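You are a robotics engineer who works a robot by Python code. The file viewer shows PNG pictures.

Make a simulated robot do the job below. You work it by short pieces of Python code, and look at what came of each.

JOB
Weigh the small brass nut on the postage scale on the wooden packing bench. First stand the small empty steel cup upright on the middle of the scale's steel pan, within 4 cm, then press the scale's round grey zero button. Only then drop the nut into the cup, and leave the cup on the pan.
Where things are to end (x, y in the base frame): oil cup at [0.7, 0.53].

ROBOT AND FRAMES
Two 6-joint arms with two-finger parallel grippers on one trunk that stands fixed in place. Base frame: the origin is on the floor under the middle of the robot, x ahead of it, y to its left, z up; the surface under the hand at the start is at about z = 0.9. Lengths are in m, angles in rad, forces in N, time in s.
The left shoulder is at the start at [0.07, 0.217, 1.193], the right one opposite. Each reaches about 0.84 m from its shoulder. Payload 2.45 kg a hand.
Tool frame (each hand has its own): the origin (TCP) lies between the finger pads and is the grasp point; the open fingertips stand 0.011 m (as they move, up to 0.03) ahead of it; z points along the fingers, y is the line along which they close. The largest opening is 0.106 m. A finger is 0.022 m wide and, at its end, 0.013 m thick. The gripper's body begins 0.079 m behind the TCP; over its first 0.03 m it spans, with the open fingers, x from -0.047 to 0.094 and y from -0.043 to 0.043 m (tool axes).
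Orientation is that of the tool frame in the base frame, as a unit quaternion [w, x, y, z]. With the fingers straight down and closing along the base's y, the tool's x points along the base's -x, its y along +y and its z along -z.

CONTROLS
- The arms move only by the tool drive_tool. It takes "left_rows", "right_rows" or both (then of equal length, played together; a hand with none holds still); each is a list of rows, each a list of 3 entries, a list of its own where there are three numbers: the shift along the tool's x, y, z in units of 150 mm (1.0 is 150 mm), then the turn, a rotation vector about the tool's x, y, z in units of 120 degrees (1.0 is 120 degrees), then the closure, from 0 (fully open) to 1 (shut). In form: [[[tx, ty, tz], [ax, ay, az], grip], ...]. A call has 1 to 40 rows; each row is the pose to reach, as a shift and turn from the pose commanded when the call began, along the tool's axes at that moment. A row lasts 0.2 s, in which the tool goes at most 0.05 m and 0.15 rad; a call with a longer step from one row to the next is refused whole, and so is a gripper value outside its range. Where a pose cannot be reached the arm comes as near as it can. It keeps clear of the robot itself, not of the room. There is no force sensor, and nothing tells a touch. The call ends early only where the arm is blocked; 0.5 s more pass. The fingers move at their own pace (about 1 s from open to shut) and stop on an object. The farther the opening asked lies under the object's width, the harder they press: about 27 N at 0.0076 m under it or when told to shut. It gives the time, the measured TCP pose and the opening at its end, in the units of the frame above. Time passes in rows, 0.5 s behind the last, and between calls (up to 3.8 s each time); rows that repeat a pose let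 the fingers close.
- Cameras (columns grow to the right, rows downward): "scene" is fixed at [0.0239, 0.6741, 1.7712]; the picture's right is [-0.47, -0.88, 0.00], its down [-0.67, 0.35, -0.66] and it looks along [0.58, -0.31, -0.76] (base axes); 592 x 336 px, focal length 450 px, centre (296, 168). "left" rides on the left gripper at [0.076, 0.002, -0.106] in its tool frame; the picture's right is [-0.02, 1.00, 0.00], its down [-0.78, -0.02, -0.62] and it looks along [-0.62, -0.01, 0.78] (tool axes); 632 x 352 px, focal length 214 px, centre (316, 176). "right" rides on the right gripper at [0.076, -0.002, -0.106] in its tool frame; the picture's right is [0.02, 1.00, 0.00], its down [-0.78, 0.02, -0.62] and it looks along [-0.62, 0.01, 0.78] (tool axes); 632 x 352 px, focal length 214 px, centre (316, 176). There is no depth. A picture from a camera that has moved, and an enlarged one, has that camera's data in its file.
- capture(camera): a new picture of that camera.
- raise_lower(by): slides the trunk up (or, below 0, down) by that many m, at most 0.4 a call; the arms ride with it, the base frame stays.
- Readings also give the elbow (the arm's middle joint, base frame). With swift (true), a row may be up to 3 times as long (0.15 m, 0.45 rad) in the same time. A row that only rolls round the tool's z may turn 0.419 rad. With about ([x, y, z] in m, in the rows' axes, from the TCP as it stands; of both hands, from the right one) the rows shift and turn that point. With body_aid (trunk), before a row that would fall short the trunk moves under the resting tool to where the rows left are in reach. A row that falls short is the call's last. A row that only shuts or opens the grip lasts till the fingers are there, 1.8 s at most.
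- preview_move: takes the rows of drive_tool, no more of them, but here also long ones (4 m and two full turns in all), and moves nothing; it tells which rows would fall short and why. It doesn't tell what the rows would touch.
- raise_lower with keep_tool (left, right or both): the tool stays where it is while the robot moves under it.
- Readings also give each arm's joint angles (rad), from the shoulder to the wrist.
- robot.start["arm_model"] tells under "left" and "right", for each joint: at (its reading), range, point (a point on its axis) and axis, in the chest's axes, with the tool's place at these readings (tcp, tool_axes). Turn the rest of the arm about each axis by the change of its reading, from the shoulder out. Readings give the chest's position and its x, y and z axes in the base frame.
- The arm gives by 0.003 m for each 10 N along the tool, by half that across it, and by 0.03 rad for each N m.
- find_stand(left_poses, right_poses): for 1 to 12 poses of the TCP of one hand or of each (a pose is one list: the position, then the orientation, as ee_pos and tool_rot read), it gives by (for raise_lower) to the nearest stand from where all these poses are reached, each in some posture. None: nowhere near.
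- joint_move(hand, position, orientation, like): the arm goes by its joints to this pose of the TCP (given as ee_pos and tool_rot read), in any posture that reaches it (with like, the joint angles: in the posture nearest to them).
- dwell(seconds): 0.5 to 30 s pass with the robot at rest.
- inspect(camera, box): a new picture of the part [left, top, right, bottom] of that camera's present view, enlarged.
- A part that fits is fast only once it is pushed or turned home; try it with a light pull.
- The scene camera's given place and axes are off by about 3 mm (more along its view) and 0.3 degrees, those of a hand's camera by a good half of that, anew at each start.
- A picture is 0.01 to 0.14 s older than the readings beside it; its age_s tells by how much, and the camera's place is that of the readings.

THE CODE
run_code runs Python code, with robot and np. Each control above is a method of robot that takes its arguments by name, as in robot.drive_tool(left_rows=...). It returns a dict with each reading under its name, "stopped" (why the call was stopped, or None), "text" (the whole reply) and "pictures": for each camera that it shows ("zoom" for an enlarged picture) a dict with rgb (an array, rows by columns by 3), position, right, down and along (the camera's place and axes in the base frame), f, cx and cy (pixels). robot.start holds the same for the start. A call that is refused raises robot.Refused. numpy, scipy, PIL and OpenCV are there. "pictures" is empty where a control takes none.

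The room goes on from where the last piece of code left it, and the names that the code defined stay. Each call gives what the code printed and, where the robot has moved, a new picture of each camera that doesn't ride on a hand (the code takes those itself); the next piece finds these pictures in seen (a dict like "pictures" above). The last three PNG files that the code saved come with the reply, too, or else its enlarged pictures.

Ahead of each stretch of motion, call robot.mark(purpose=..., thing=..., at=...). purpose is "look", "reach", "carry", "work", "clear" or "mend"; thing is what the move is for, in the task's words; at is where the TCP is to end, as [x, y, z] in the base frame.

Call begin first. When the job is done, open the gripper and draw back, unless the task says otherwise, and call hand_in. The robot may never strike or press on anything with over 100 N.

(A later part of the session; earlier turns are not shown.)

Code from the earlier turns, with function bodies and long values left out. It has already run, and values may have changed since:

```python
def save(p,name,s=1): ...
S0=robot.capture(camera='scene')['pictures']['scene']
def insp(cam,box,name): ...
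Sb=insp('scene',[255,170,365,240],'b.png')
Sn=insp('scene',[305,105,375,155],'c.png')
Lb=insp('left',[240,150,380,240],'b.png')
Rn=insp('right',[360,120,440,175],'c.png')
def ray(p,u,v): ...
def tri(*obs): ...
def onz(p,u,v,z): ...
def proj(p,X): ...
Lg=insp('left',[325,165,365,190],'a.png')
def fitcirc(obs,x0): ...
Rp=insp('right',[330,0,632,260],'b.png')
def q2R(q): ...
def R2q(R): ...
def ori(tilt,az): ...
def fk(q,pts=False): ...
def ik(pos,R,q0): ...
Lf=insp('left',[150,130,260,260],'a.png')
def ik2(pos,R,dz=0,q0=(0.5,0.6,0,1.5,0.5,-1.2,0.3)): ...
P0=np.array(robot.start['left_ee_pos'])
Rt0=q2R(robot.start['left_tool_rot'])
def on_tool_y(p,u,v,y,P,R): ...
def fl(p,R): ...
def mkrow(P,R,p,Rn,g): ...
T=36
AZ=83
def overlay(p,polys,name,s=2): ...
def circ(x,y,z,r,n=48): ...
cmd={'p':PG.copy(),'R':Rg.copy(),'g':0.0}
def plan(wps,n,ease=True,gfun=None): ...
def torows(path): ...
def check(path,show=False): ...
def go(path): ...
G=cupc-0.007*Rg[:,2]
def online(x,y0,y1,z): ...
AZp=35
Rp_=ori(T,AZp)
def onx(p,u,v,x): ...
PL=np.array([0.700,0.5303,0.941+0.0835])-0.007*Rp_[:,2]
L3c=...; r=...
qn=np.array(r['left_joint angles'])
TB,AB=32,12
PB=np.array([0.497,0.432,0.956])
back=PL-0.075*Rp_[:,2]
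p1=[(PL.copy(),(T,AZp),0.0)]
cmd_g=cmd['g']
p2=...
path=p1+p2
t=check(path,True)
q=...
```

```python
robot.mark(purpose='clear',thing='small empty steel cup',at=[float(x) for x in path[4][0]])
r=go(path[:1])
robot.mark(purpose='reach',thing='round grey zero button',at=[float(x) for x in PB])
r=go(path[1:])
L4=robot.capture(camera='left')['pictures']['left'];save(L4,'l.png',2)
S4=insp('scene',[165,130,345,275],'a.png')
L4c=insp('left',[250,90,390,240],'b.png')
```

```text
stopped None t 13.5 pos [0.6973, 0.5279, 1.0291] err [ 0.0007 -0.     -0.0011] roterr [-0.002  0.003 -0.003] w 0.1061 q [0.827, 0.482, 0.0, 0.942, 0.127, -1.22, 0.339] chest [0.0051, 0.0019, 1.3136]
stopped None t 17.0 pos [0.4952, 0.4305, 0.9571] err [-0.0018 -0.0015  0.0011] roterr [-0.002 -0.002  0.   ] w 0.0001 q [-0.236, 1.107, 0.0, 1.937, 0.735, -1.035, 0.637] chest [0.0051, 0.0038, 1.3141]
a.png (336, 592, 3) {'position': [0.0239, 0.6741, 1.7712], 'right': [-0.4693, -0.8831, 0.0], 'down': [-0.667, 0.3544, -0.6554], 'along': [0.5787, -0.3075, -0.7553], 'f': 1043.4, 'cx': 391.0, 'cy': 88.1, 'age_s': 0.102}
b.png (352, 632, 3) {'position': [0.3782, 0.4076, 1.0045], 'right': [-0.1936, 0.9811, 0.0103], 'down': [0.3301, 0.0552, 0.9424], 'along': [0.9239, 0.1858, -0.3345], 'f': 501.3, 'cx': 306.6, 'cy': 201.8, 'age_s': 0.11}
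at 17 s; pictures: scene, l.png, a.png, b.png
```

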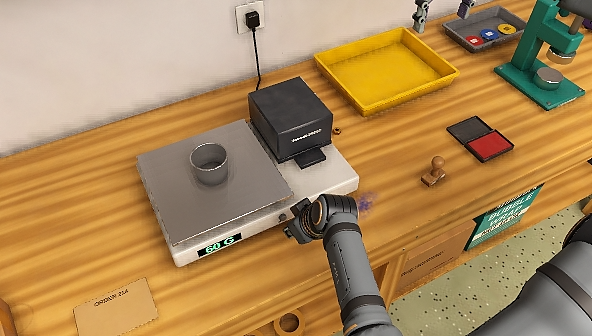

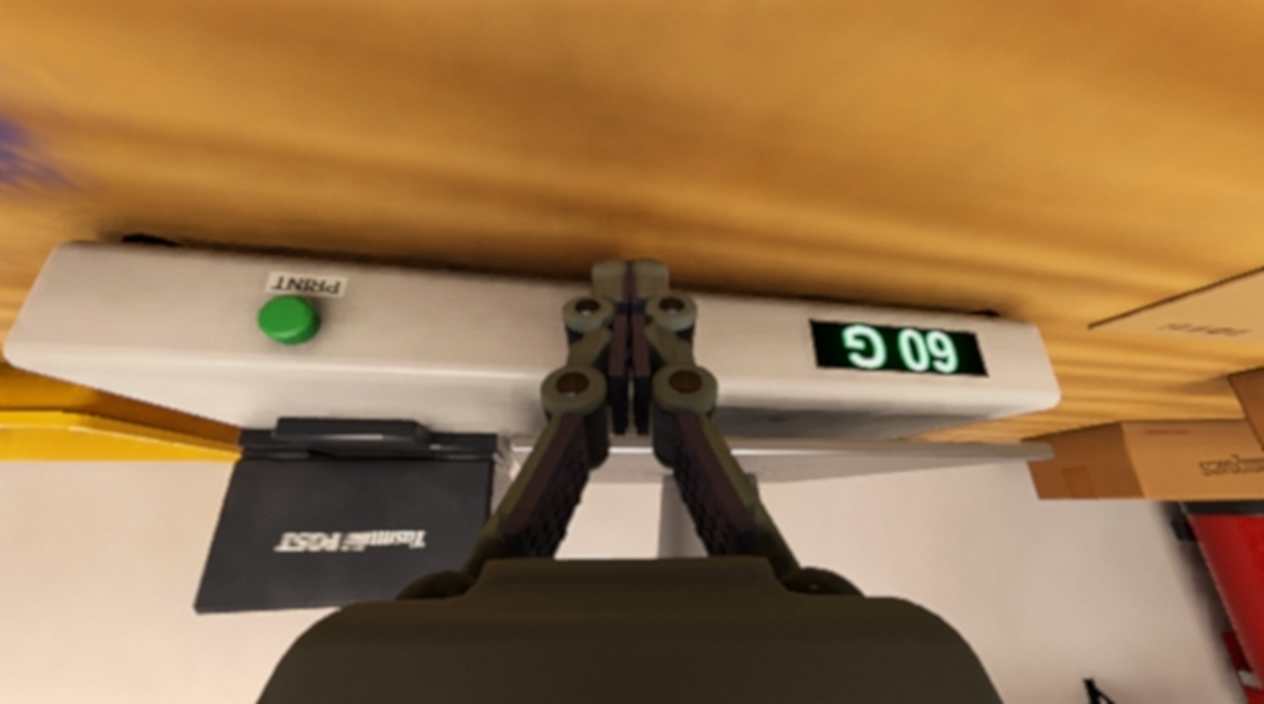

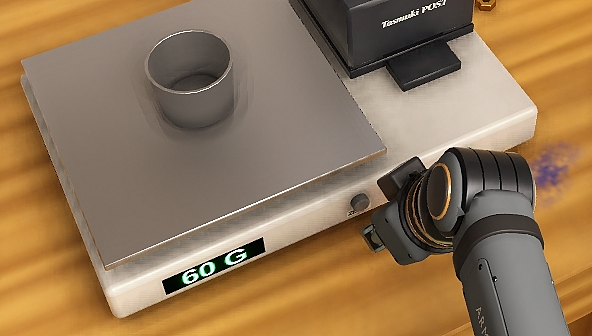

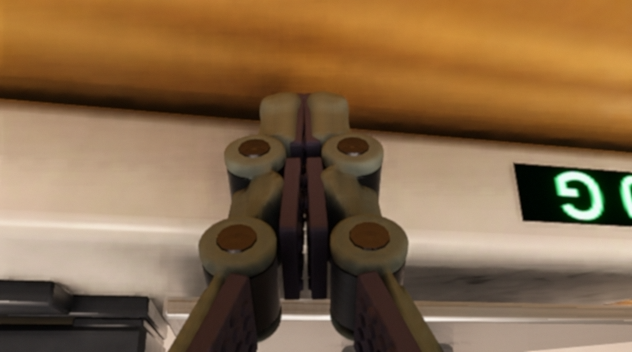

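```python
def on_tool_x(p,u,v,x,P,R):
    o,d=ray(p,u,v);o=R.T@(o-P);d=R.T@d;return np.round(o+d*(x-o[0])/d[0],4)
P4=np.array(r['left_ee_pos']);R4=q2R(r['left_tool_rot'])
print('closed tip',on_tool_x(L4c,305,93,0.0098,P4,R4),'pad root',on_tool_x(L4c,304,157,0.0108,P4,R4), 'outer',on_tool_x(L4c,260,104,0.0098,P4,R4),on_tool_x(L4c,349,104,0.0098,P4,R4))
print('open tip',on_tool_x(Lf,381,40,0.0098,P0,Rt0))
L4g=insp('left',[115,130,185,180],'a.png')
S4g=insp('scene',[310,182,350,210],'b.png')
S4h=insp('scene',[262,200,312,245],'c.png')
print(proj(L4g,[0.5436,0.3086,0.9368]),proj(L4g,[0.551,0.3086,0.9368]))
```

```text
closed tip [0.0098 0.0005 0.0311] pad root [ 0.0108  0.0003 -0.0043] outer [ 0.0098 -0.0123  0.0248] [0.0098 0.0128 0.0238]
open tip [ 0.0098 -0.0536  0.011 ]
a.png (352, 632, 3) {'position': [0.3782, 0.4076, 1.0045], 'right': [-0.1936, 0.9811, 0.0103], 'down': [0.3301, 0.0552, 0.9424], 'along': [0.9239, 0.1858, -0.3345], 'f': 1503.8, 'cx': 1484.6, 'cy': 323.8, 'age_s': 0.11}
b.png (336, 592, 3) {'position': [0.0239, 0.6741, 1.7712], 'right': [-0.4693, -0.8831, 0.0], 'down': [-0.667, 0.3544, -0.6554], 'along': [0.5787, -0.3075, -0.7553], 'f': 5403.1, 'cx': -112.0, 'cy': -168.0, 'age_s': 0.102}
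c.png (336, 592, 3) {'position': [0.0239, 0.6741, 1.7712], 'right': [-0.4693, -0.8831, 0.0], 'down': [-0.667, 0.3544, -0.6554], 'along': [0.5787, -0.3075, -0.7553], 'f': 3361.9, 'cx': 363.2, 'cy': -238.9, 'age_s': 0.102}
[241.38537392 183.37461929] [280.09939026 211.64443229]
at 17 s; pictures: a.png, b.png, c.png
```

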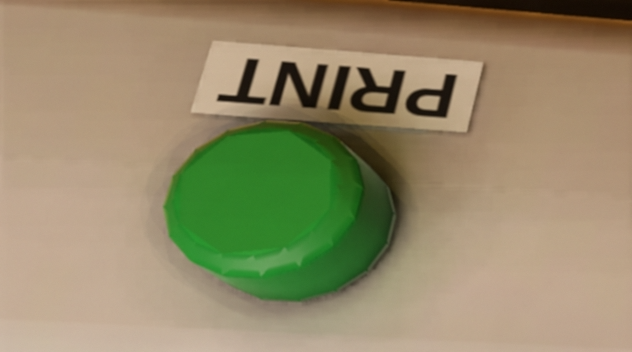

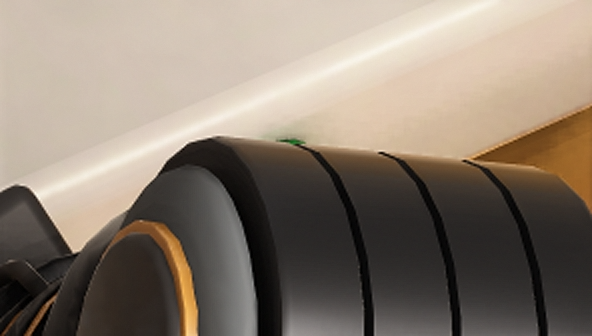

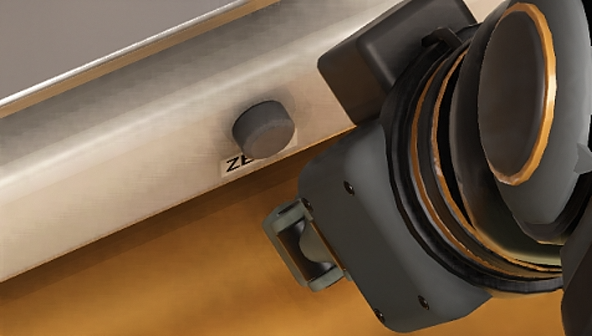

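```python
print('green face',tri((L4g,255,190),(Lb,250,107)),tri((L4g,255,190),(Sb,390,135)),tri((L4g,255,190),(Lb,250,107),(Sb,390,135)))
print('label',tri((L4g,212,41),(Lb,231,96)),tri((L4g,483,62),(Lb,275,95)))
print('grey',tri((Lg,327,155),(S4h,268,137)))
RB=ori(TB,AB)
for yt in (-0.008,0,0.008): print(RB@np.array([-0.011,yt,0.030]))
print(RB@np.array([0.011,0,0.030]))
```

```text
green face (array([0.543 , 0.3098, 0.9374]), [0.0005, 0.0005]) (array([0.5449, 0.3091, 0.9369]), [0.0001, 0.0001]) (array([0.5441, 0.3094, 0.937 ]), [0.0003, 0.0009, 0.0007])
label (array([0.5517, 0.2959, 0.9159]), [0.0009, 0.0009]) (array([0.552 , 0.3231, 0.9156]), [0.0011, 0.0011])
grey (array([0.5443, 0.4298, 0.936 ]), [0.001, 0.001])
[ 0.02633815 -0.00258038 -0.01961233]
[ 0.02467486  0.0052448  -0.01961233]
[ 0.02301156  0.01306998 -0.01961233]
[ 0.0064255   0.00136578 -0.03127055]
at 17 s; pictures: none, as the robot has not moved
```

```python
PR=np.array([0.5252,0.4295,0.956])
path=[(np.array([0.505,0.431,0.956]),(TB,AB),1.0),(np.array([0.514,0.430,0.956]),(TB,AB),1.0),(np.array([0.5205,0.4295,0.956]),(TB,AB),1.0),(PR,(TB,AB),1.0)]
t=check(path)
if 'short' not in t:
    robot.mark(purpose='work',thing='round grey zero button',at=[float(x) for x in PR])
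    r=go(path)
    L5=robot.capture(camera='left')['pictures']['left'];save(L5,'l.png',2)
    S5=insp('scene',[185,190,315,270],'a.png')
```

```text
max step 0.009 0.0
every row is in reach
stopped None t 18.3 pos [0.519, 0.4291, 0.9559] err [-0.0062 -0.0004 -0.0001] roterr [-0.003  0.008  0.002] w 0.0001 q [-0.061, 0.894, 0.0, 1.841, 0.663, -1.176, 0.457] chest [0.0026, 0.002, 1.3138]
a.png (336, 592, 3) {'position': [0.0239, 0.6741, 1.7712], 'right': [-0.4693, -0.8831, 0.0], 'down': [-0.667, 0.3544, -0.6554], 'along': [0.5787, -0.3075, -0.7553], 'f': 1891.1, 'cx': 489.2, 'cy': -92.4, 'age_s': 0.101}
at 18 s; pictures: scene, l.png, a.png
```

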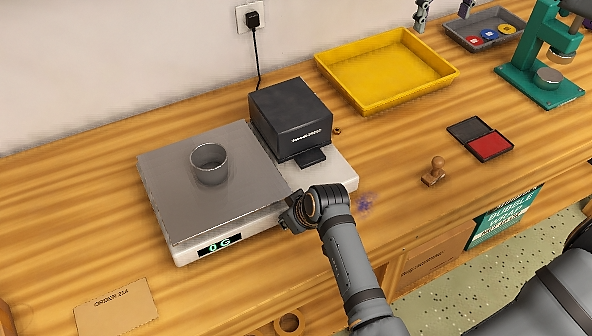

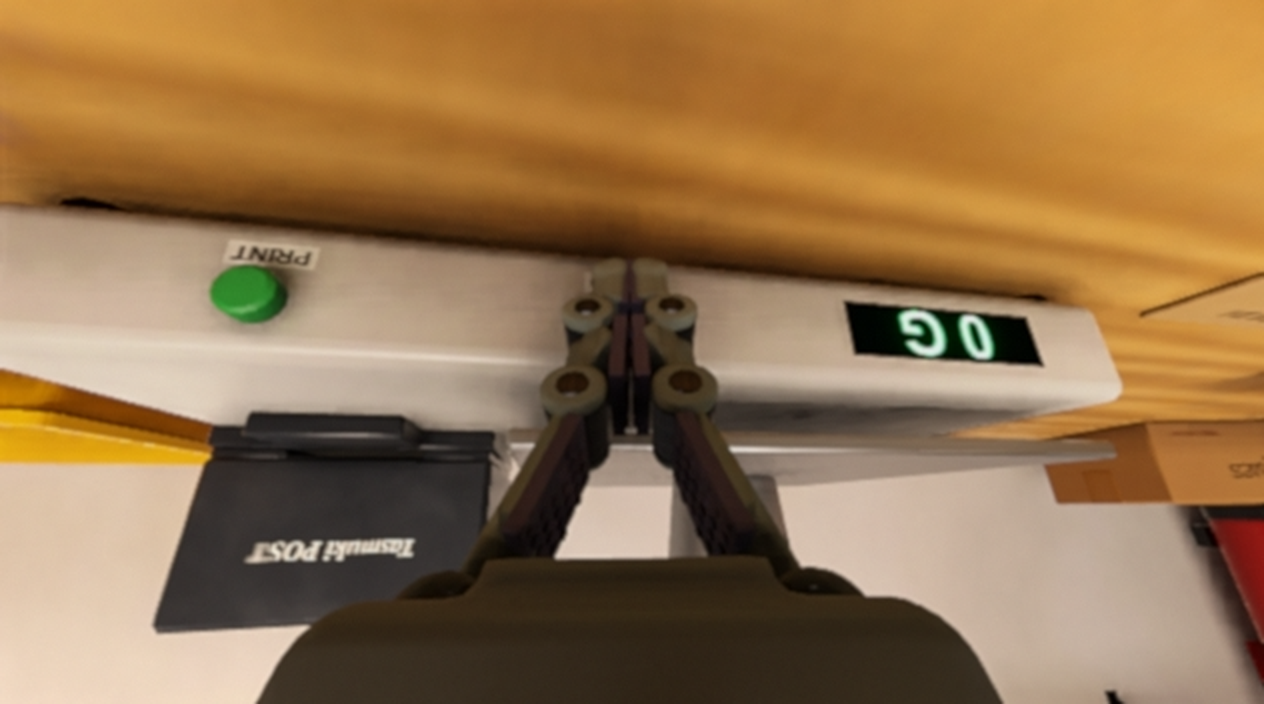

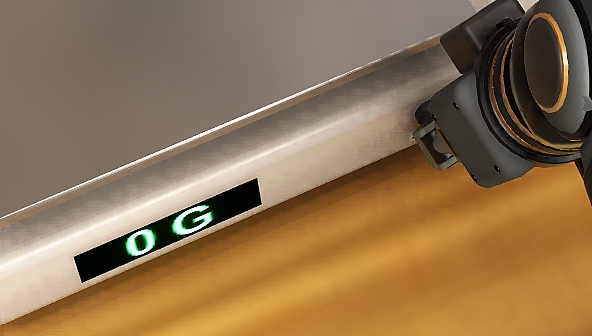

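```python
TN=31
RN=ori(TN,0)
GN=np.array([0.747,0.1575,0.9335])
PN=GN-0.06*RN[:,2]
path=plan([([0.503,0.427,0.961],TB,AB),([0.497,0.395,0.995],TB,10),([0.52,0.30,1.03],TB,6),([0.575,0.205,1.038],TN,2),([0.65,0.162,1.03],TN,0),(PN,TN,0)],16,gfun=lambda i,x:1-0.4*float(np.clip((i-6)/3,0,1)))
t=check(path,True)
q=np.array(r['left_joint angles'])
for p,ta,g in path+[(GN,(TN,0),0)]:
    q,e=ik(p-[0,0,0.1215],ori(*ta),q);print(np.round(q,2),round(e,4))
print(robot.preview_move(left_rows=torows(path+[(GN,(TN,0),0.6)]))['text'])
print('housing right',tri((Lb,103,148),(Sb,530,35)),[onz(Rp,*uv,0.963) for uv in [(455,25),(405,165)]])
```

```text
[0.512 0.429 0.958] [32. 12.] 1.0
[0.502 0.426 0.963] [32. 12.] 1.0
[0.498 0.412 0.98 ] [32. 11.] 1.0
[0.497 0.389 0.999] [32.   9.7] 1.0
[0.502 0.361 1.012] [32.   8.4] 1.0
[0.511 0.327 1.024] [32.   7.1] 1.0
[0.523 0.292 1.031] [32.   5.7] 1.0
[0.54  0.255 1.035] [31.6  4.1] 0.87
[0.561 0.221 1.038] [31.1  2.7] 0.73
[0.587 0.195 1.038] [31.   1.5] 0.6
[0.619 0.173 1.035] [31.   0.5] 0.6
[0.649 0.162 1.03 ] [31.  0.] 0.6
[0.673 0.16  1.02 ] [31.  0.] 0.6
[0.693 0.158 1.006] [31.  0.] 0.6
[0.707 0.158 0.993] [31.  0.] 0.6
[0.716 0.157 0.985] [31.  0.] 0.6
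max step 0.04 0.028
every row is in reach
[-0.11  0.95  0.    1.87  0.69 -1.14  0.5 ] 0.0
[-0.17  1.03  0.    1.92  0.72 -1.1   0.57] 0.0
[-0.18  1.08  0.    1.98  0.74 -1.13  0.62] 0.0
[-0.14  1.06  0.    2.05  0.73 -1.21  0.63] 0.0
[-0.05  0.9   0.    2.09  0.65 -1.36  0.56] 0.0
[ 0.06  0.66  0.    2.11  0.51 -1.54  0.43] 0.0
[ 0.14  0.41  0.    2.11  0.33 -1.66  0.29] 0.0
[ 0.22  0.18  0.    2.06  0.13 -1.73  0.14] 0.0
[ 0.29 -0.    0.    1.98 -0.03 -1.73  0.03] 0.0
[ 0.37 -0.11  0.    1.87 -0.12 -1.69 -0.01] 0.0
[ 0.45 -0.16  0.    1.72 -0.16 -1.63 -0.02] 0.0
[ 0.54 -0.17  0.    1.57 -0.17 -1.57  0.  ] 0.0
[ 0.6  -0.15  0.    1.43 -0.15 -1.49  0.02] 0.0
[ 0.65 -0.14  0.    1.3  -0.14 -1.42  0.04] 0.0
[ 0.69 -0.13  0.    1.19 -0.13 -1.35  0.05] 0.0
[ 0.72 -0.13  0.    1.12 -0.13 -1.31  0.06] 0.0
[ 0.86 -0.11  0.    0.72 -0.12 -1.05  0.09] 0.0
every row is in reach
housing right (array([0.5513, 0.227 , 0.9604]), [0.0007, 0.0007]) [array([0.5554, 0.213 , 0.963 ]), array([0.6766, 0.2271, 0.963 ])]
at 18 s; pictures: scene
```

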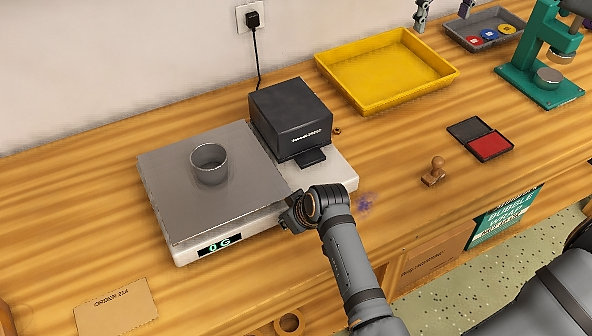

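```python
robot.mark(purpose='reach',thing='small brass nut',at=[float(x) for x in GN])
r=go(path)
L6=robot.capture(camera='left')['pictures']['left'];save(L6,'l.png',2)
print(proj(L6,[0.756,0.1575,0.909]))
u,v=proj(L6,[0.756,0.1575,0.909]).round().astype(int).tolist()
L6n=insp('left',[u-52,v-29,u+52,v+29],'a.png')
R6=robot.capture(camera='right')['pictures']['right'];save(R6,'r.png',2)
```

```text
stopped None t 22.1 pos [0.713, 0.1567, 0.9854] err [-0.0031 -0.0008  0.0005] roterr [-0.002 -0.001  0.001] w 0.0424 q [0.693, -0.134, 0.0, 1.18, -0.136, -1.332, 0.054] chest [0.0059, 0.0011, 1.3122]
[317.3265518  108.39500677]
a.png (352, 632, 3) {'position': [0.5938, 0.1579, 1.0365], 'right': [0.0166, 0.9998, 0.0084], 'down': [0.3519, -0.0137, 0.936], 'along': [0.9359, -0.0126, -0.3521], 'f': 1296.4, 'cx': 309.9, 'cy': 588.7, 'age_s': 0.107}
at 22 s; pictures: scene, l.png, a.png, r.png
```

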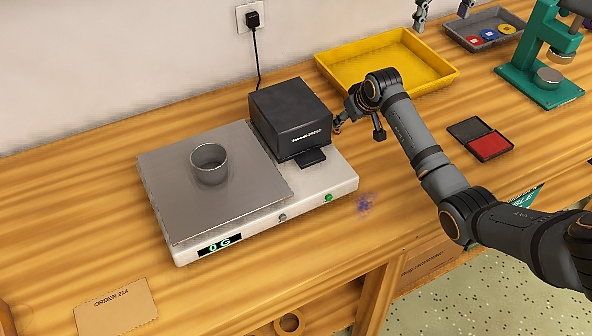

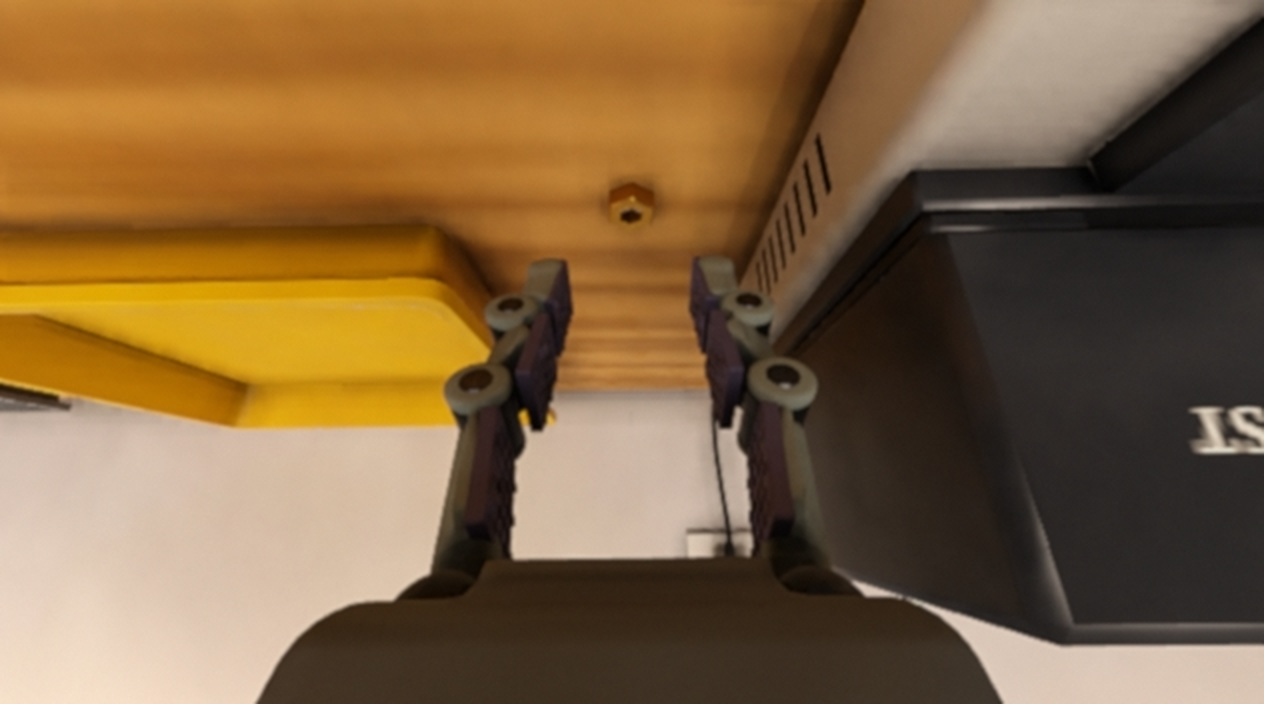

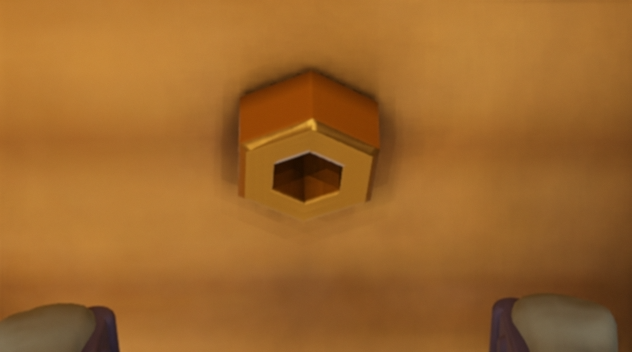

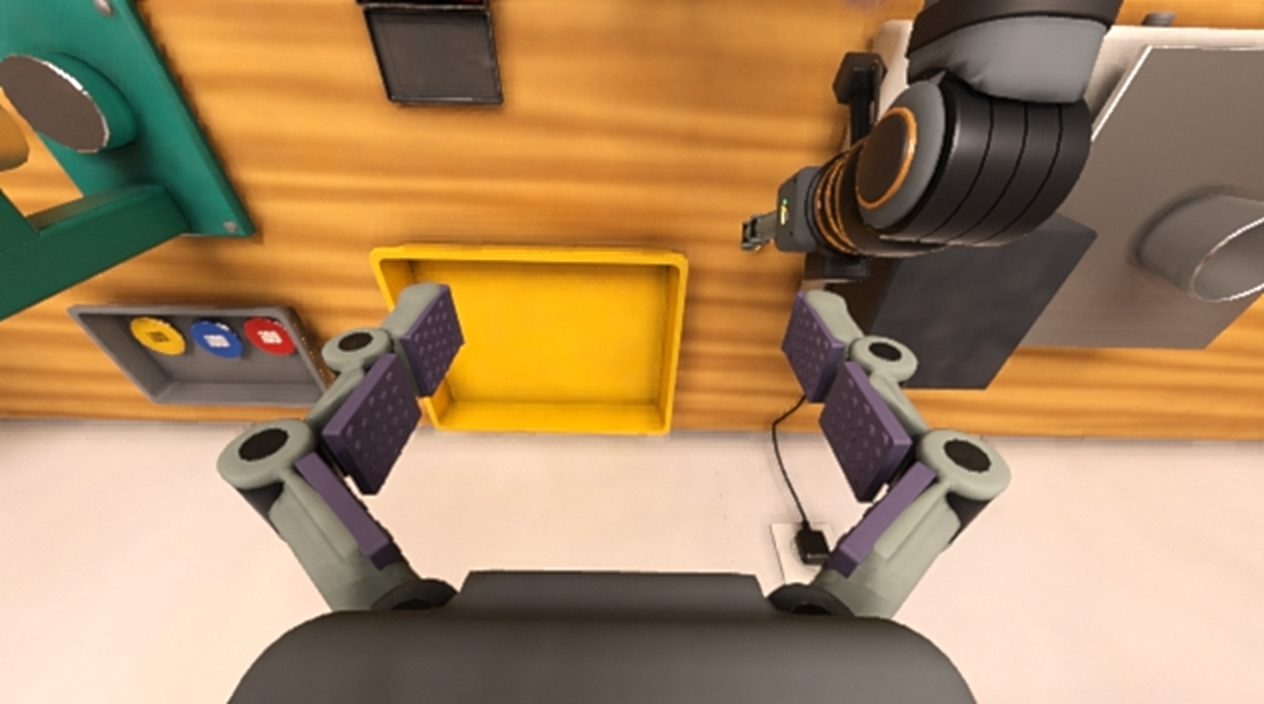

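```python
print('top',tri((L6n,308,177),(Rn,273,187)),tri((L6n,308,177),(Sn,276,165)),tri((L6n,308,177),(Lb,80,301)))
for z in (0.908,0.91):
    print(z,[onz(L6n,*uv,z) for uv in [(308,177),(313,124),(245,151),(374,153),(244,197),(368,201),(304,220)]])
tp=onz(L6n,313,121,0.909);print('near vertex',tp,'bottom',onx(L6n,311,70,tp[0]))
P6=np.array(r['left_ee_pos']);R6_=q2R(r['left_tool_rot'])
print('tips',on_tool_x(L6n,108,307,0.0098,P6,R6_),on_tool_x(L6n,500,299,0.0098,P6,R6_))
S6=insp('scene',[185,130,305,270],'a.png')
```

```text
top (array([0.7558, 0.1568, 0.9099]), [0.0011, 0.0011]) (array([0.758 , 0.1562, 0.9063]), [0.0007, 0.0007]) (array([0.7552, 0.156 , 0.9083]), [0.0008, 0.0008])
0.908 [array([0.7569, 0.156 , 0.908 ]), array([0.7451, 0.1569, 0.908 ]), array([0.7507, 0.1467, 0.908 ]), array([0.7517, 0.1659, 0.908 ]), array([0.7614, 0.1459, 0.908 ]), array([0.7629, 0.1653, 0.908 ]), array([0.7675, 0.1551, 0.908 ])]
0.91 [array([0.7543, 0.156 , 0.91  ]), array([0.7428, 0.1569, 0.91  ]), array([0.7483, 0.1469, 0.91  ]), array([0.7492, 0.1658, 0.91  ]), array([0.7588, 0.1461, 0.91  ]), array([0.7603, 0.1652, 0.91  ]), array([0.7648, 0.1552, 0.91  ])]
near vertex [0.7433 0.1569 0.909 ] bottom [0.7433 0.1567 0.8999]
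tips [ 0.0098 -0.0232  0.0306] [0.0098 0.0215 0.0307]
a.png (336, 592, 3) {'position': [0.0239, 0.6741, 1.7712], 'right': [-0.4693, -0.8831, 0.0], 'down': [-0.667, 0.3544, -0.6554], 'along': [0.5787, -0.3075, -0.7553], 'f': 1080.6, 'cx': 418.4, 'cy': 91.2, 'age_s': 0.099}
at 22 s; pictures: a.png
```

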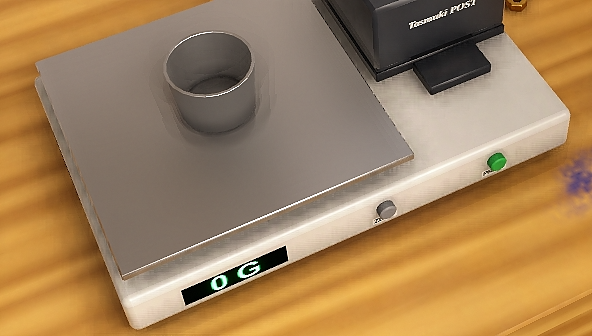

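```python
AN=-3
GN=np.array([0.7475,0.1572,0.9333])
path=plan([(GN+[-0.008,0,0.016],TN,AN),(GN,TN,AN)],5)
t=check(path,True)
if 'short' not in t:
    robot.mark(purpose='reach',thing='small brass nut',at=[float(x) for x in GN])
    r=go(path)
    L7=robot.capture(camera='left')['pictures']['left'];save(L7,'l.png',2)
    L7n=insp('left',[264,108,368,166],'a.png')
```

```text
[0.72  0.157 0.98 ] [31.  -0.8] 0.6
[0.728 0.157 0.968] [31.  -2.1] 0.6
[0.737 0.157 0.954] [31.  -2.9] 0.6
[0.744 0.157 0.941] [31. -3.] 0.6
[0.748 0.157 0.933] [31. -3.] 0.6
max step 0.017 0.023
every row is in reach
stopped None t 23.8 pos [0.7475, 0.1581, 0.9346] err [0.     0.0009 0.0013] roterr [-0.     0.006  0.002] w 0.0424 q [0.838, -0.098, 0.0, 0.778, -0.075, -1.08, 0.021] chest [0.0061, 0.001, 1.3122]
a.png (352, 632, 3) {'position': [0.6275, 0.1657, 0.9844], 'right': [0.0693, 0.9976, 0.008], 'down': [0.3562, -0.0324, 0.9338], 'along': [0.9318, -0.0619, -0.3576], 'f': 1296.4, 'cx': 316.0, 'cy': 412.7, 'age_s': 0.089}
at 24 s; pictures: scene, l.png, a.png
```

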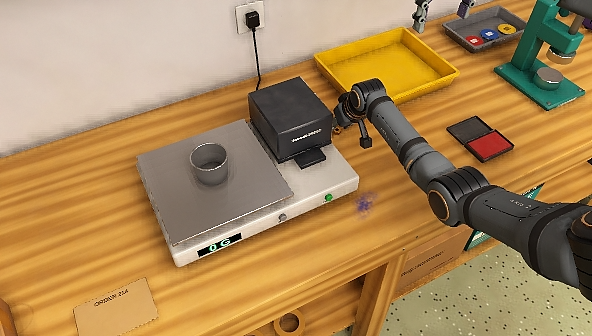

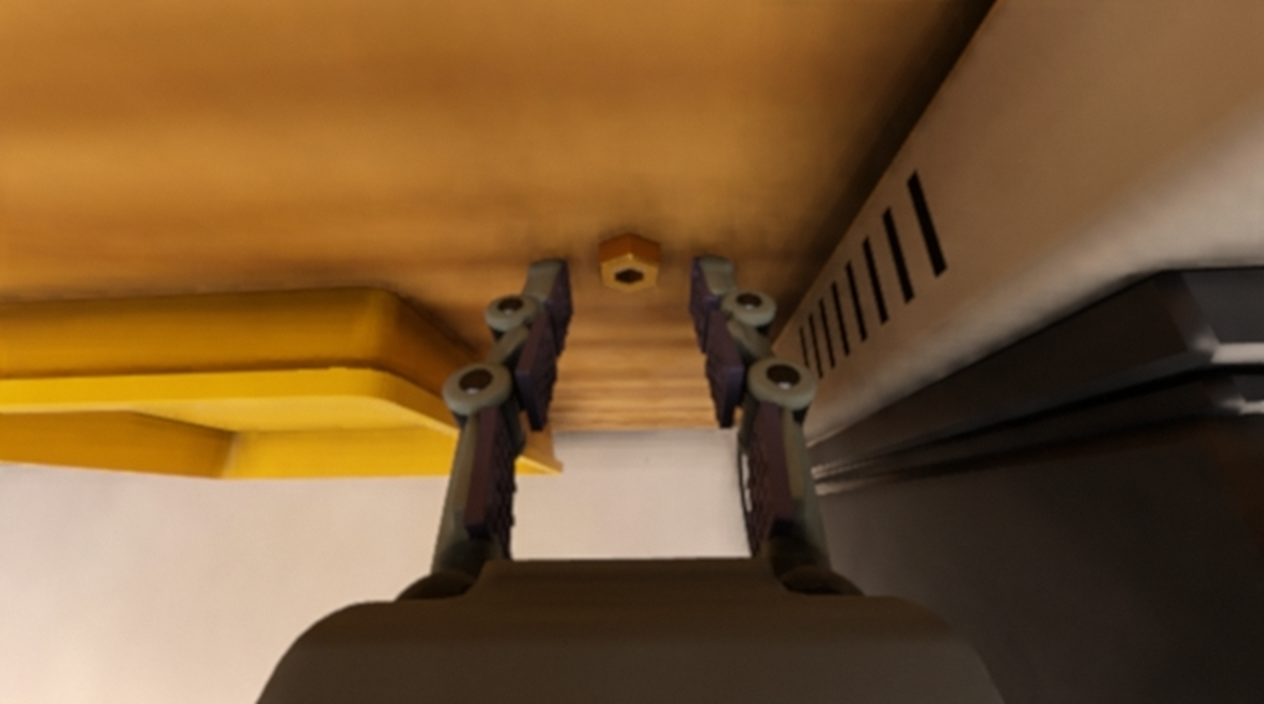

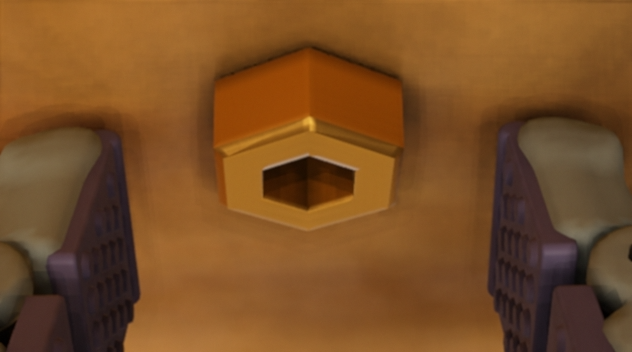

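```python
P7=np.array(r['left_ee_pos']);R7=q2R(r['left_tool_rot'])
print('top',tri((L6n,308,177),(L7n,309,183)),tri((L7n,309,183),(Rn,273,187)),'bottom vertex',tri((L6n,311,70),(L7n,309,47)))
for uv in [(117,132),(503,125),(139,300),(489,288)]:
    c=on_tool_y(L7n,*uv,-0.0222 if uv[0]<300 else 0.0206,P7,R7);print(c,np.round(P7+R7@c,4))
```

```text
top (array([0.7653, 0.1559, 0.9013]), [0.0, 0.0]) (array([0.7573, 0.1576, 0.9073]), [0.0014, 0.0014]) bottom vertex (array([0.7559, 0.1567, 0.8884]), [0.0001, 0.0001])
[ 0.0136 -0.0222  0.0279] [0.7489 0.1358 0.9037]
[0.0134 0.0206 0.0282] [0.7514 0.1785 0.9035]
[-0.009  -0.0222  0.0283] [0.7685 0.1348 0.9149]
[-0.0091  0.0206  0.0299] [0.7716 0.1775 0.9135]
at 24 s; pictures: none, as the robot has not moved
```

```python
r=go([(GN.copy(),(TN,AN),1.0)])
L8n=insp('left',[264,108,368,166],'a.png')
S8=insp('scene',[175,130,245,195],'b.png')
```

```text
stopped None t 25.4 pos [0.7472, 0.1578, 0.9349] err [-0.0003  0.0006  0.0016] roterr [0.002 0.    0.001] w 0.0208 q [0.833, -0.099, 0.0, 0.787, -0.082, -1.077, 0.023] chest [0.0056, 0.0008, 1.3123]
a.png (352, 632, 3) {'position': [0.6265, 0.1655, 0.9846], 'right': [0.0706, 0.9974, 0.0133], 'down': [0.3489, -0.0372, 0.9364], 'along': [0.9345, -0.0615, -0.3507], 'f': 1296.4, 'cx': 316.0, 'cy': 412.7, 'age_s': 0.105}
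b.png (336, 592, 3) {'position': [0.0239, 0.6741, 1.7712], 'right': [-0.4693, -0.8831, 0.0], 'down': [-0.667, 0.3544, -0.6554], 'along': [0.5787, -0.3075, -0.7553], 'f': 2327.5, 'cx': 740.6, 'cy': 196.4, 'age_s': 0.097}
at 25 s; pictures: scene, a.png, b.png
```

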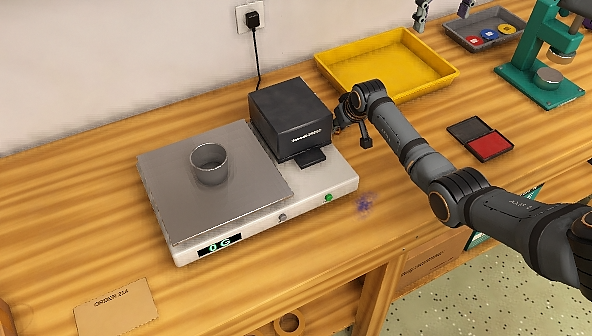

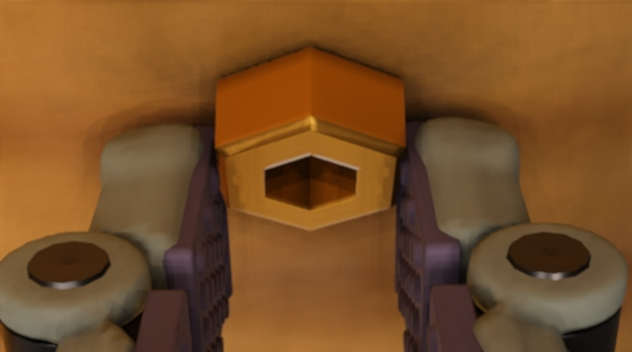

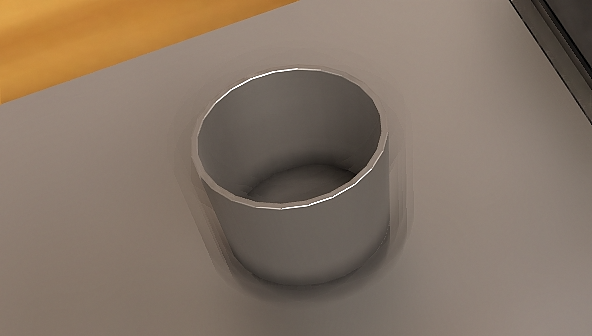

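```python
print('cup',fitcirc([(S8,[(295,68),(191,148),(388,128),(283,209),(215,100),(360,85),(215,190),(362,175)]),(L3c,[(315,254.5),(151,295),(472,293),(310,329),(200,270),(430,268)])],[0.7,0.53,1.04,0.04]))
print('cup scene',onz(S8,289.5,138.5,1.0435))
print('printer top',tri((L6,1067/2,642/2),(S0,999/3,345/3)))
AD=24
RD=ori(TN+2,AD)
cupxy=np.array([0.7015,0.531])
DP=np.r_[cupxy-0.0075*np.array([np.cos(np.radians(AD)),np.sin(np.radians(AD))]),1.0605]
path=plan([(GN+[-0.006,0,0.03],TN,AN),([0.715,0.158,1.04],TN,-1),([0.685,0.172,1.115],TN+1,1),([0.675,0.25,1.143],TN+2,6),([0.675,0.40,1.143],TN+2,16),([0.685,0.50,1.125],TN+2,AD-1),(DP+[-0.002,-0.001,0.03],TN+2,AD),(DP,TN+2,AD)],22)
t=check(path,True)
```

```text
cup (array([0.7008, 0.5305, 1.0439, 0.0408]), array([-0.0009,  0.0006,  0.0006,  0.0002, -0.0003, -0.001 ,  0.0001,
       -0.0011,  0.0015,  0.0011, -0.0005,  0.0006, -0.0002, -0.0007]))
cup scene [0.6997 0.5312 1.0435]
printer top (array([0.6771, 0.2284, 1.0563]), [0.001, 0.001])
[0.746 0.157 0.943] [31. -3.] 1.0
[0.743 0.157 0.958] [31. -3.] 1.0
[0.738 0.157 0.976] [31.  -2.9] 1.0
[0.731 0.157 0.998] [31.  -2.4] 1.0
[0.721 0.158 1.024] [31.  -1.5] 1.0
[0.71  0.159 1.053] [31.  -0.7] 1.0
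[0.696 0.163 1.088] [31.5  0. ] 1.0
[0.685 0.172 1.115] [32.  1.] 1.0
[0.679 0.199 1.132] [32.6  2.9] 1.0
[0.675 0.241 1.143] [33.   5.4] 1.0
[0.675 0.278 1.143] [33.   7.9] 1.0
[0.675 0.316 1.143] [33.  10.4] 1.0
[0.675 0.354 1.143] [33.  12.9] 1.0
[0.675 0.39  1.143] [33.  15.3] 1.0
[0.676 0.424 1.142] [33.  17.8] 1.0
[0.679 0.457 1.137] [33.  20.3] 1.0
[0.683 0.485 1.13 ] [33.  22.2] 1.0
[0.686 0.506 1.122] [33.  23.2] 1.0
[0.691 0.523 1.103] [33.  23.9] 1.0
[0.693 0.527 1.086] [33. 24.] 1.0
[0.694 0.528 1.071] [33. 24.] 1.0
[0.695 0.528 1.06 ] [33. 24.] 1.0
max step 0.043 0.044
every row is in reach
at 25 s; pictures: scene
```

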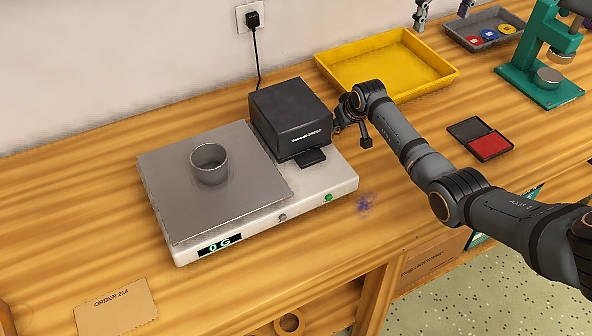

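```python
cupxy=np.array([0.7008,0.5307])
DP=np.r_[cupxy-0.008*np.array([np.cos(np.radians(AD)),np.sin(np.radians(AD))]),1.0605]
path=plan([(GN+[-0.006,0,0.03],TN,AN),([0.717,0.157,1.035],TN,-1),([0.69,0.172,1.108],TN+1,1),([0.68,0.25,1.131],TN+2,6),([0.68,0.40,1.131],TN+2,16),([0.686,0.50,1.12],TN+2,AD-1),(DP+[-0.002,-0.001,0.03],TN+2,AD),(DP,TN+2,AD)],22)
t=check(path)
if 'short' not in t:
    robot.mark(purpose='carry',thing='small brass nut',at=[float(x) for x in DP])
    r=go(path)
    L9=robot.capture(camera='left')['pictures']['left'];save(L9,'l.png',2)
    S9=insp('scene',[165,120,305,270],'a.png')
```

```text
max step 0.042 0.044
every row is in reach
stopped None t 31.2 pos [0.692, 0.5276, 1.0594] err [-0.0015  0.0002 -0.0011] roterr [ 0.004  0.003 -0.001] w 0.0208 q [0.862, 0.543, 0.0, 0.972, 0.297, -1.314, 0.103] chest [0.0062, 0.0016, 1.3118]
a.png (336, 592, 3) {'position': [0.0239, 0.6741, 1.7712], 'right': [-0.4693, -0.8831, 0.0], 'down': [-0.667, 0.3544, -0.6554], 'along': [0.5787, -0.3075, -0.7553], 'f': 1008.6, 'cx': 432.6, 'cy': 107.5, 'age_s': 0.094}
at 31 s; pictures: scene, l.png, a.png
```

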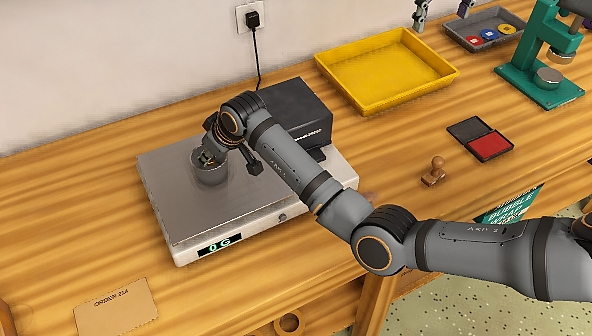

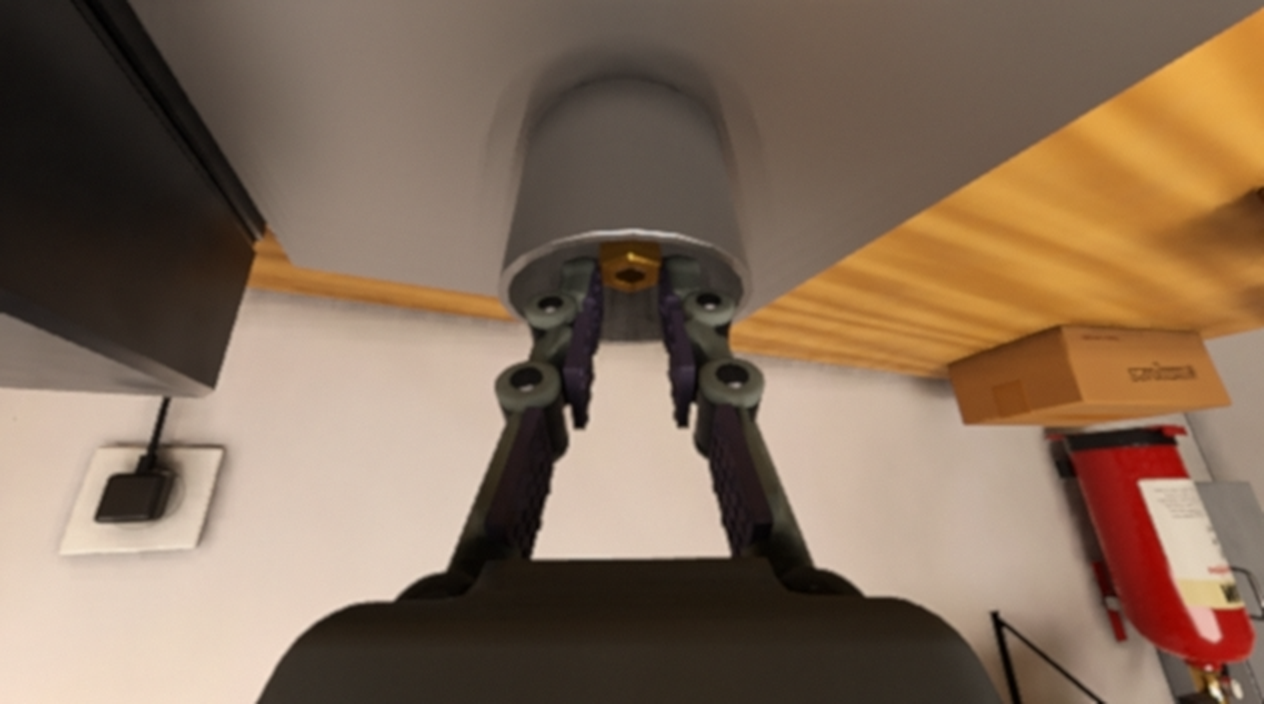

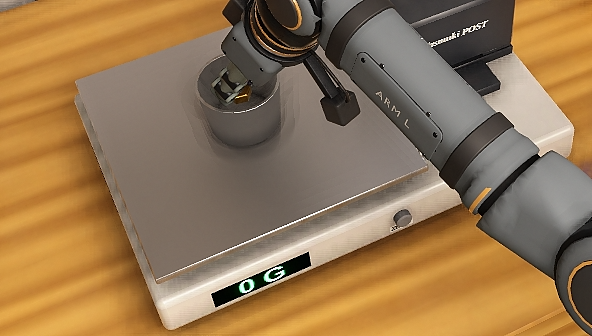

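```python
END=np.array([0.60,0.44,1.17])
p1=[(DP.copy(),(TN+2,AD),0.715)]
cmd_g=cmd['g'];cmd['g']=0.715
p2=plan([(DP+[-0.008,-0.004,0.035],TN+2,AD),(DP+[-0.035,-0.025,0.08],TN+1,AD-2),(END,TN,18)],9,gfun=lambda i,x:0.715*float(np.clip(1-(i-3)/3,0,1)))
cmd['g']=cmd_g
t=check(p1+p2,True)
if 'short' not in t:
    robot.mark(purpose='clear',thing='small brass nut',at=[float(x) for x in END])
    r=go(p1+p2)
    L10=robot.capture(camera='left')['pictures']['left'];save(L10,'l.png',2)
    S10=insp('scene',[125,105,365,275],'a.png')
    S10c=insp('scene',[175,130,245,195],'b.png')
```

```text
[0.693 0.527 1.06 ] [33 24] 0.71
[0.692 0.527 1.071] [33. 24.] 0.71
[0.688 0.525 1.088] [33. 24.] 0.71
[0.68 0.52 1.11] [32.9 23.8] 0.71
[0.666 0.509 1.132] [32.3 22.6] 0.71
[0.65  0.495 1.147] [31.8 21.4] 0.48
[0.634 0.478 1.159] [31.5 20.3] 0.24
[0.619 0.461 1.166] [31.2 19.2] 0.0
[0.607 0.448 1.169] [31.1 18.4] 0.0
[0.6  0.44 1.17] [31. 18.] 0.0
max step 0.029 0.023
every row is in reach
stopped None t 34.2 pos [0.5989, 0.4392, 1.171] err [-0.0011 -0.0008  0.001 ] roterr [0.004 0.003 0.002] w 0.1056 q [0.686, 0.682, 0.0, 1.672, 0.525, -1.82, 0.293] chest [0.0046, 0.0017, 1.3136]
a.png (336, 592, 3) {'position': [0.0239, 0.6741, 1.7712], 'right': [-0.4693, -0.8831, 0.0], 'down': [-0.667, 0.3544, -0.6554], 'along': [0.5787, -0.3075, -0.7553], 'f': 889.9, 'cx': 396.8, 'cy': 124.5, 'age_s': 0.109}
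b.png (336, 592, 3) {'position': [0.0239, 0.6741, 1.7712], 'right': [-0.4693, -0.8831, 0.0], 'down': [-0.667, 0.3544, -0.6554], 'along': [0.5787, -0.3075, -0.7553], 'f': 2327.5, 'cx': 740.6, 'cy': 196.4, 'age_s': 0.109}
at 34 s; pictures: scene, l.png, a.png, b.png
```

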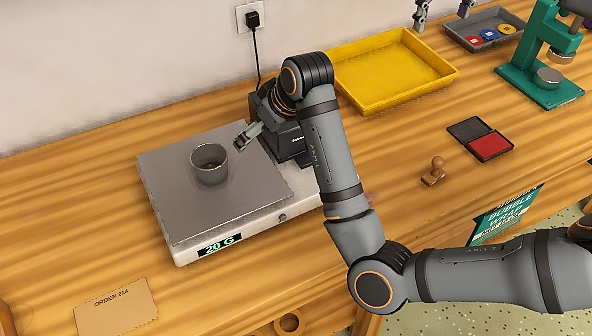

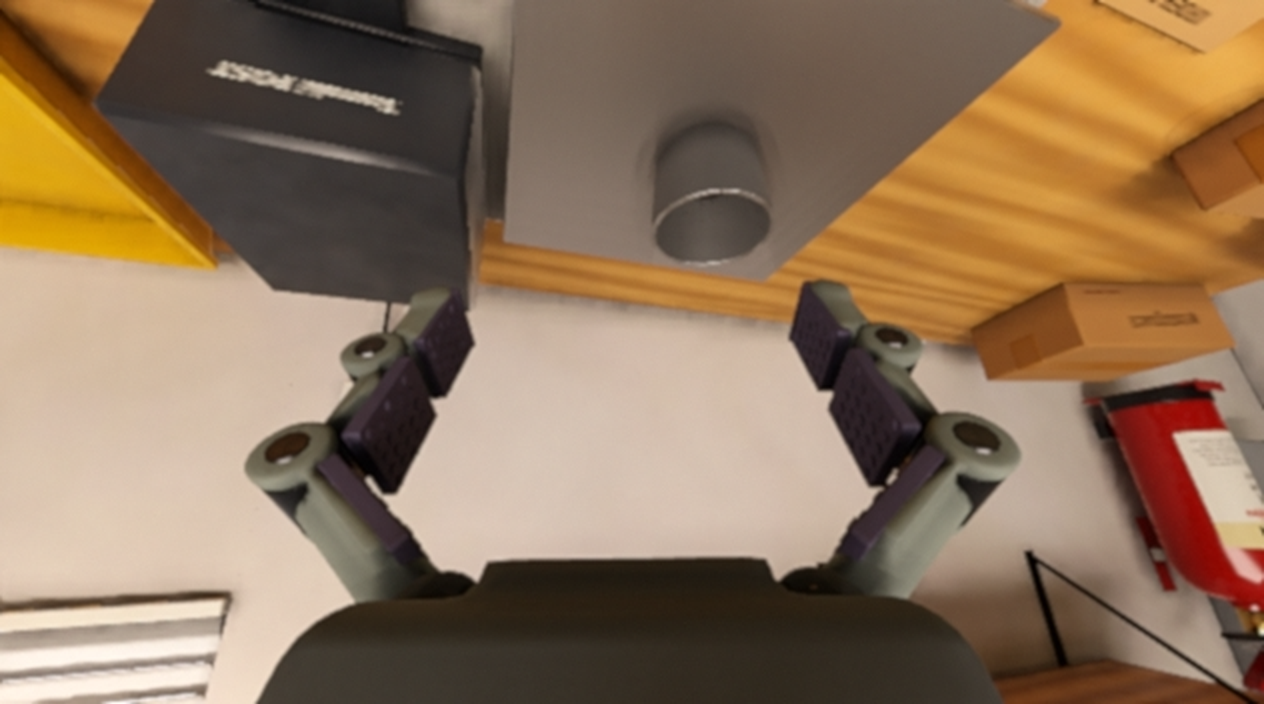

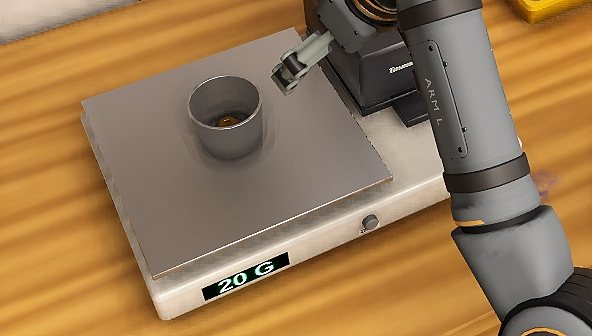

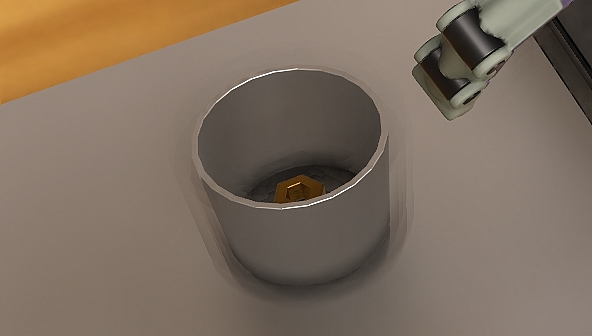

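Request:
hand_in()

```text
Handed in.
```

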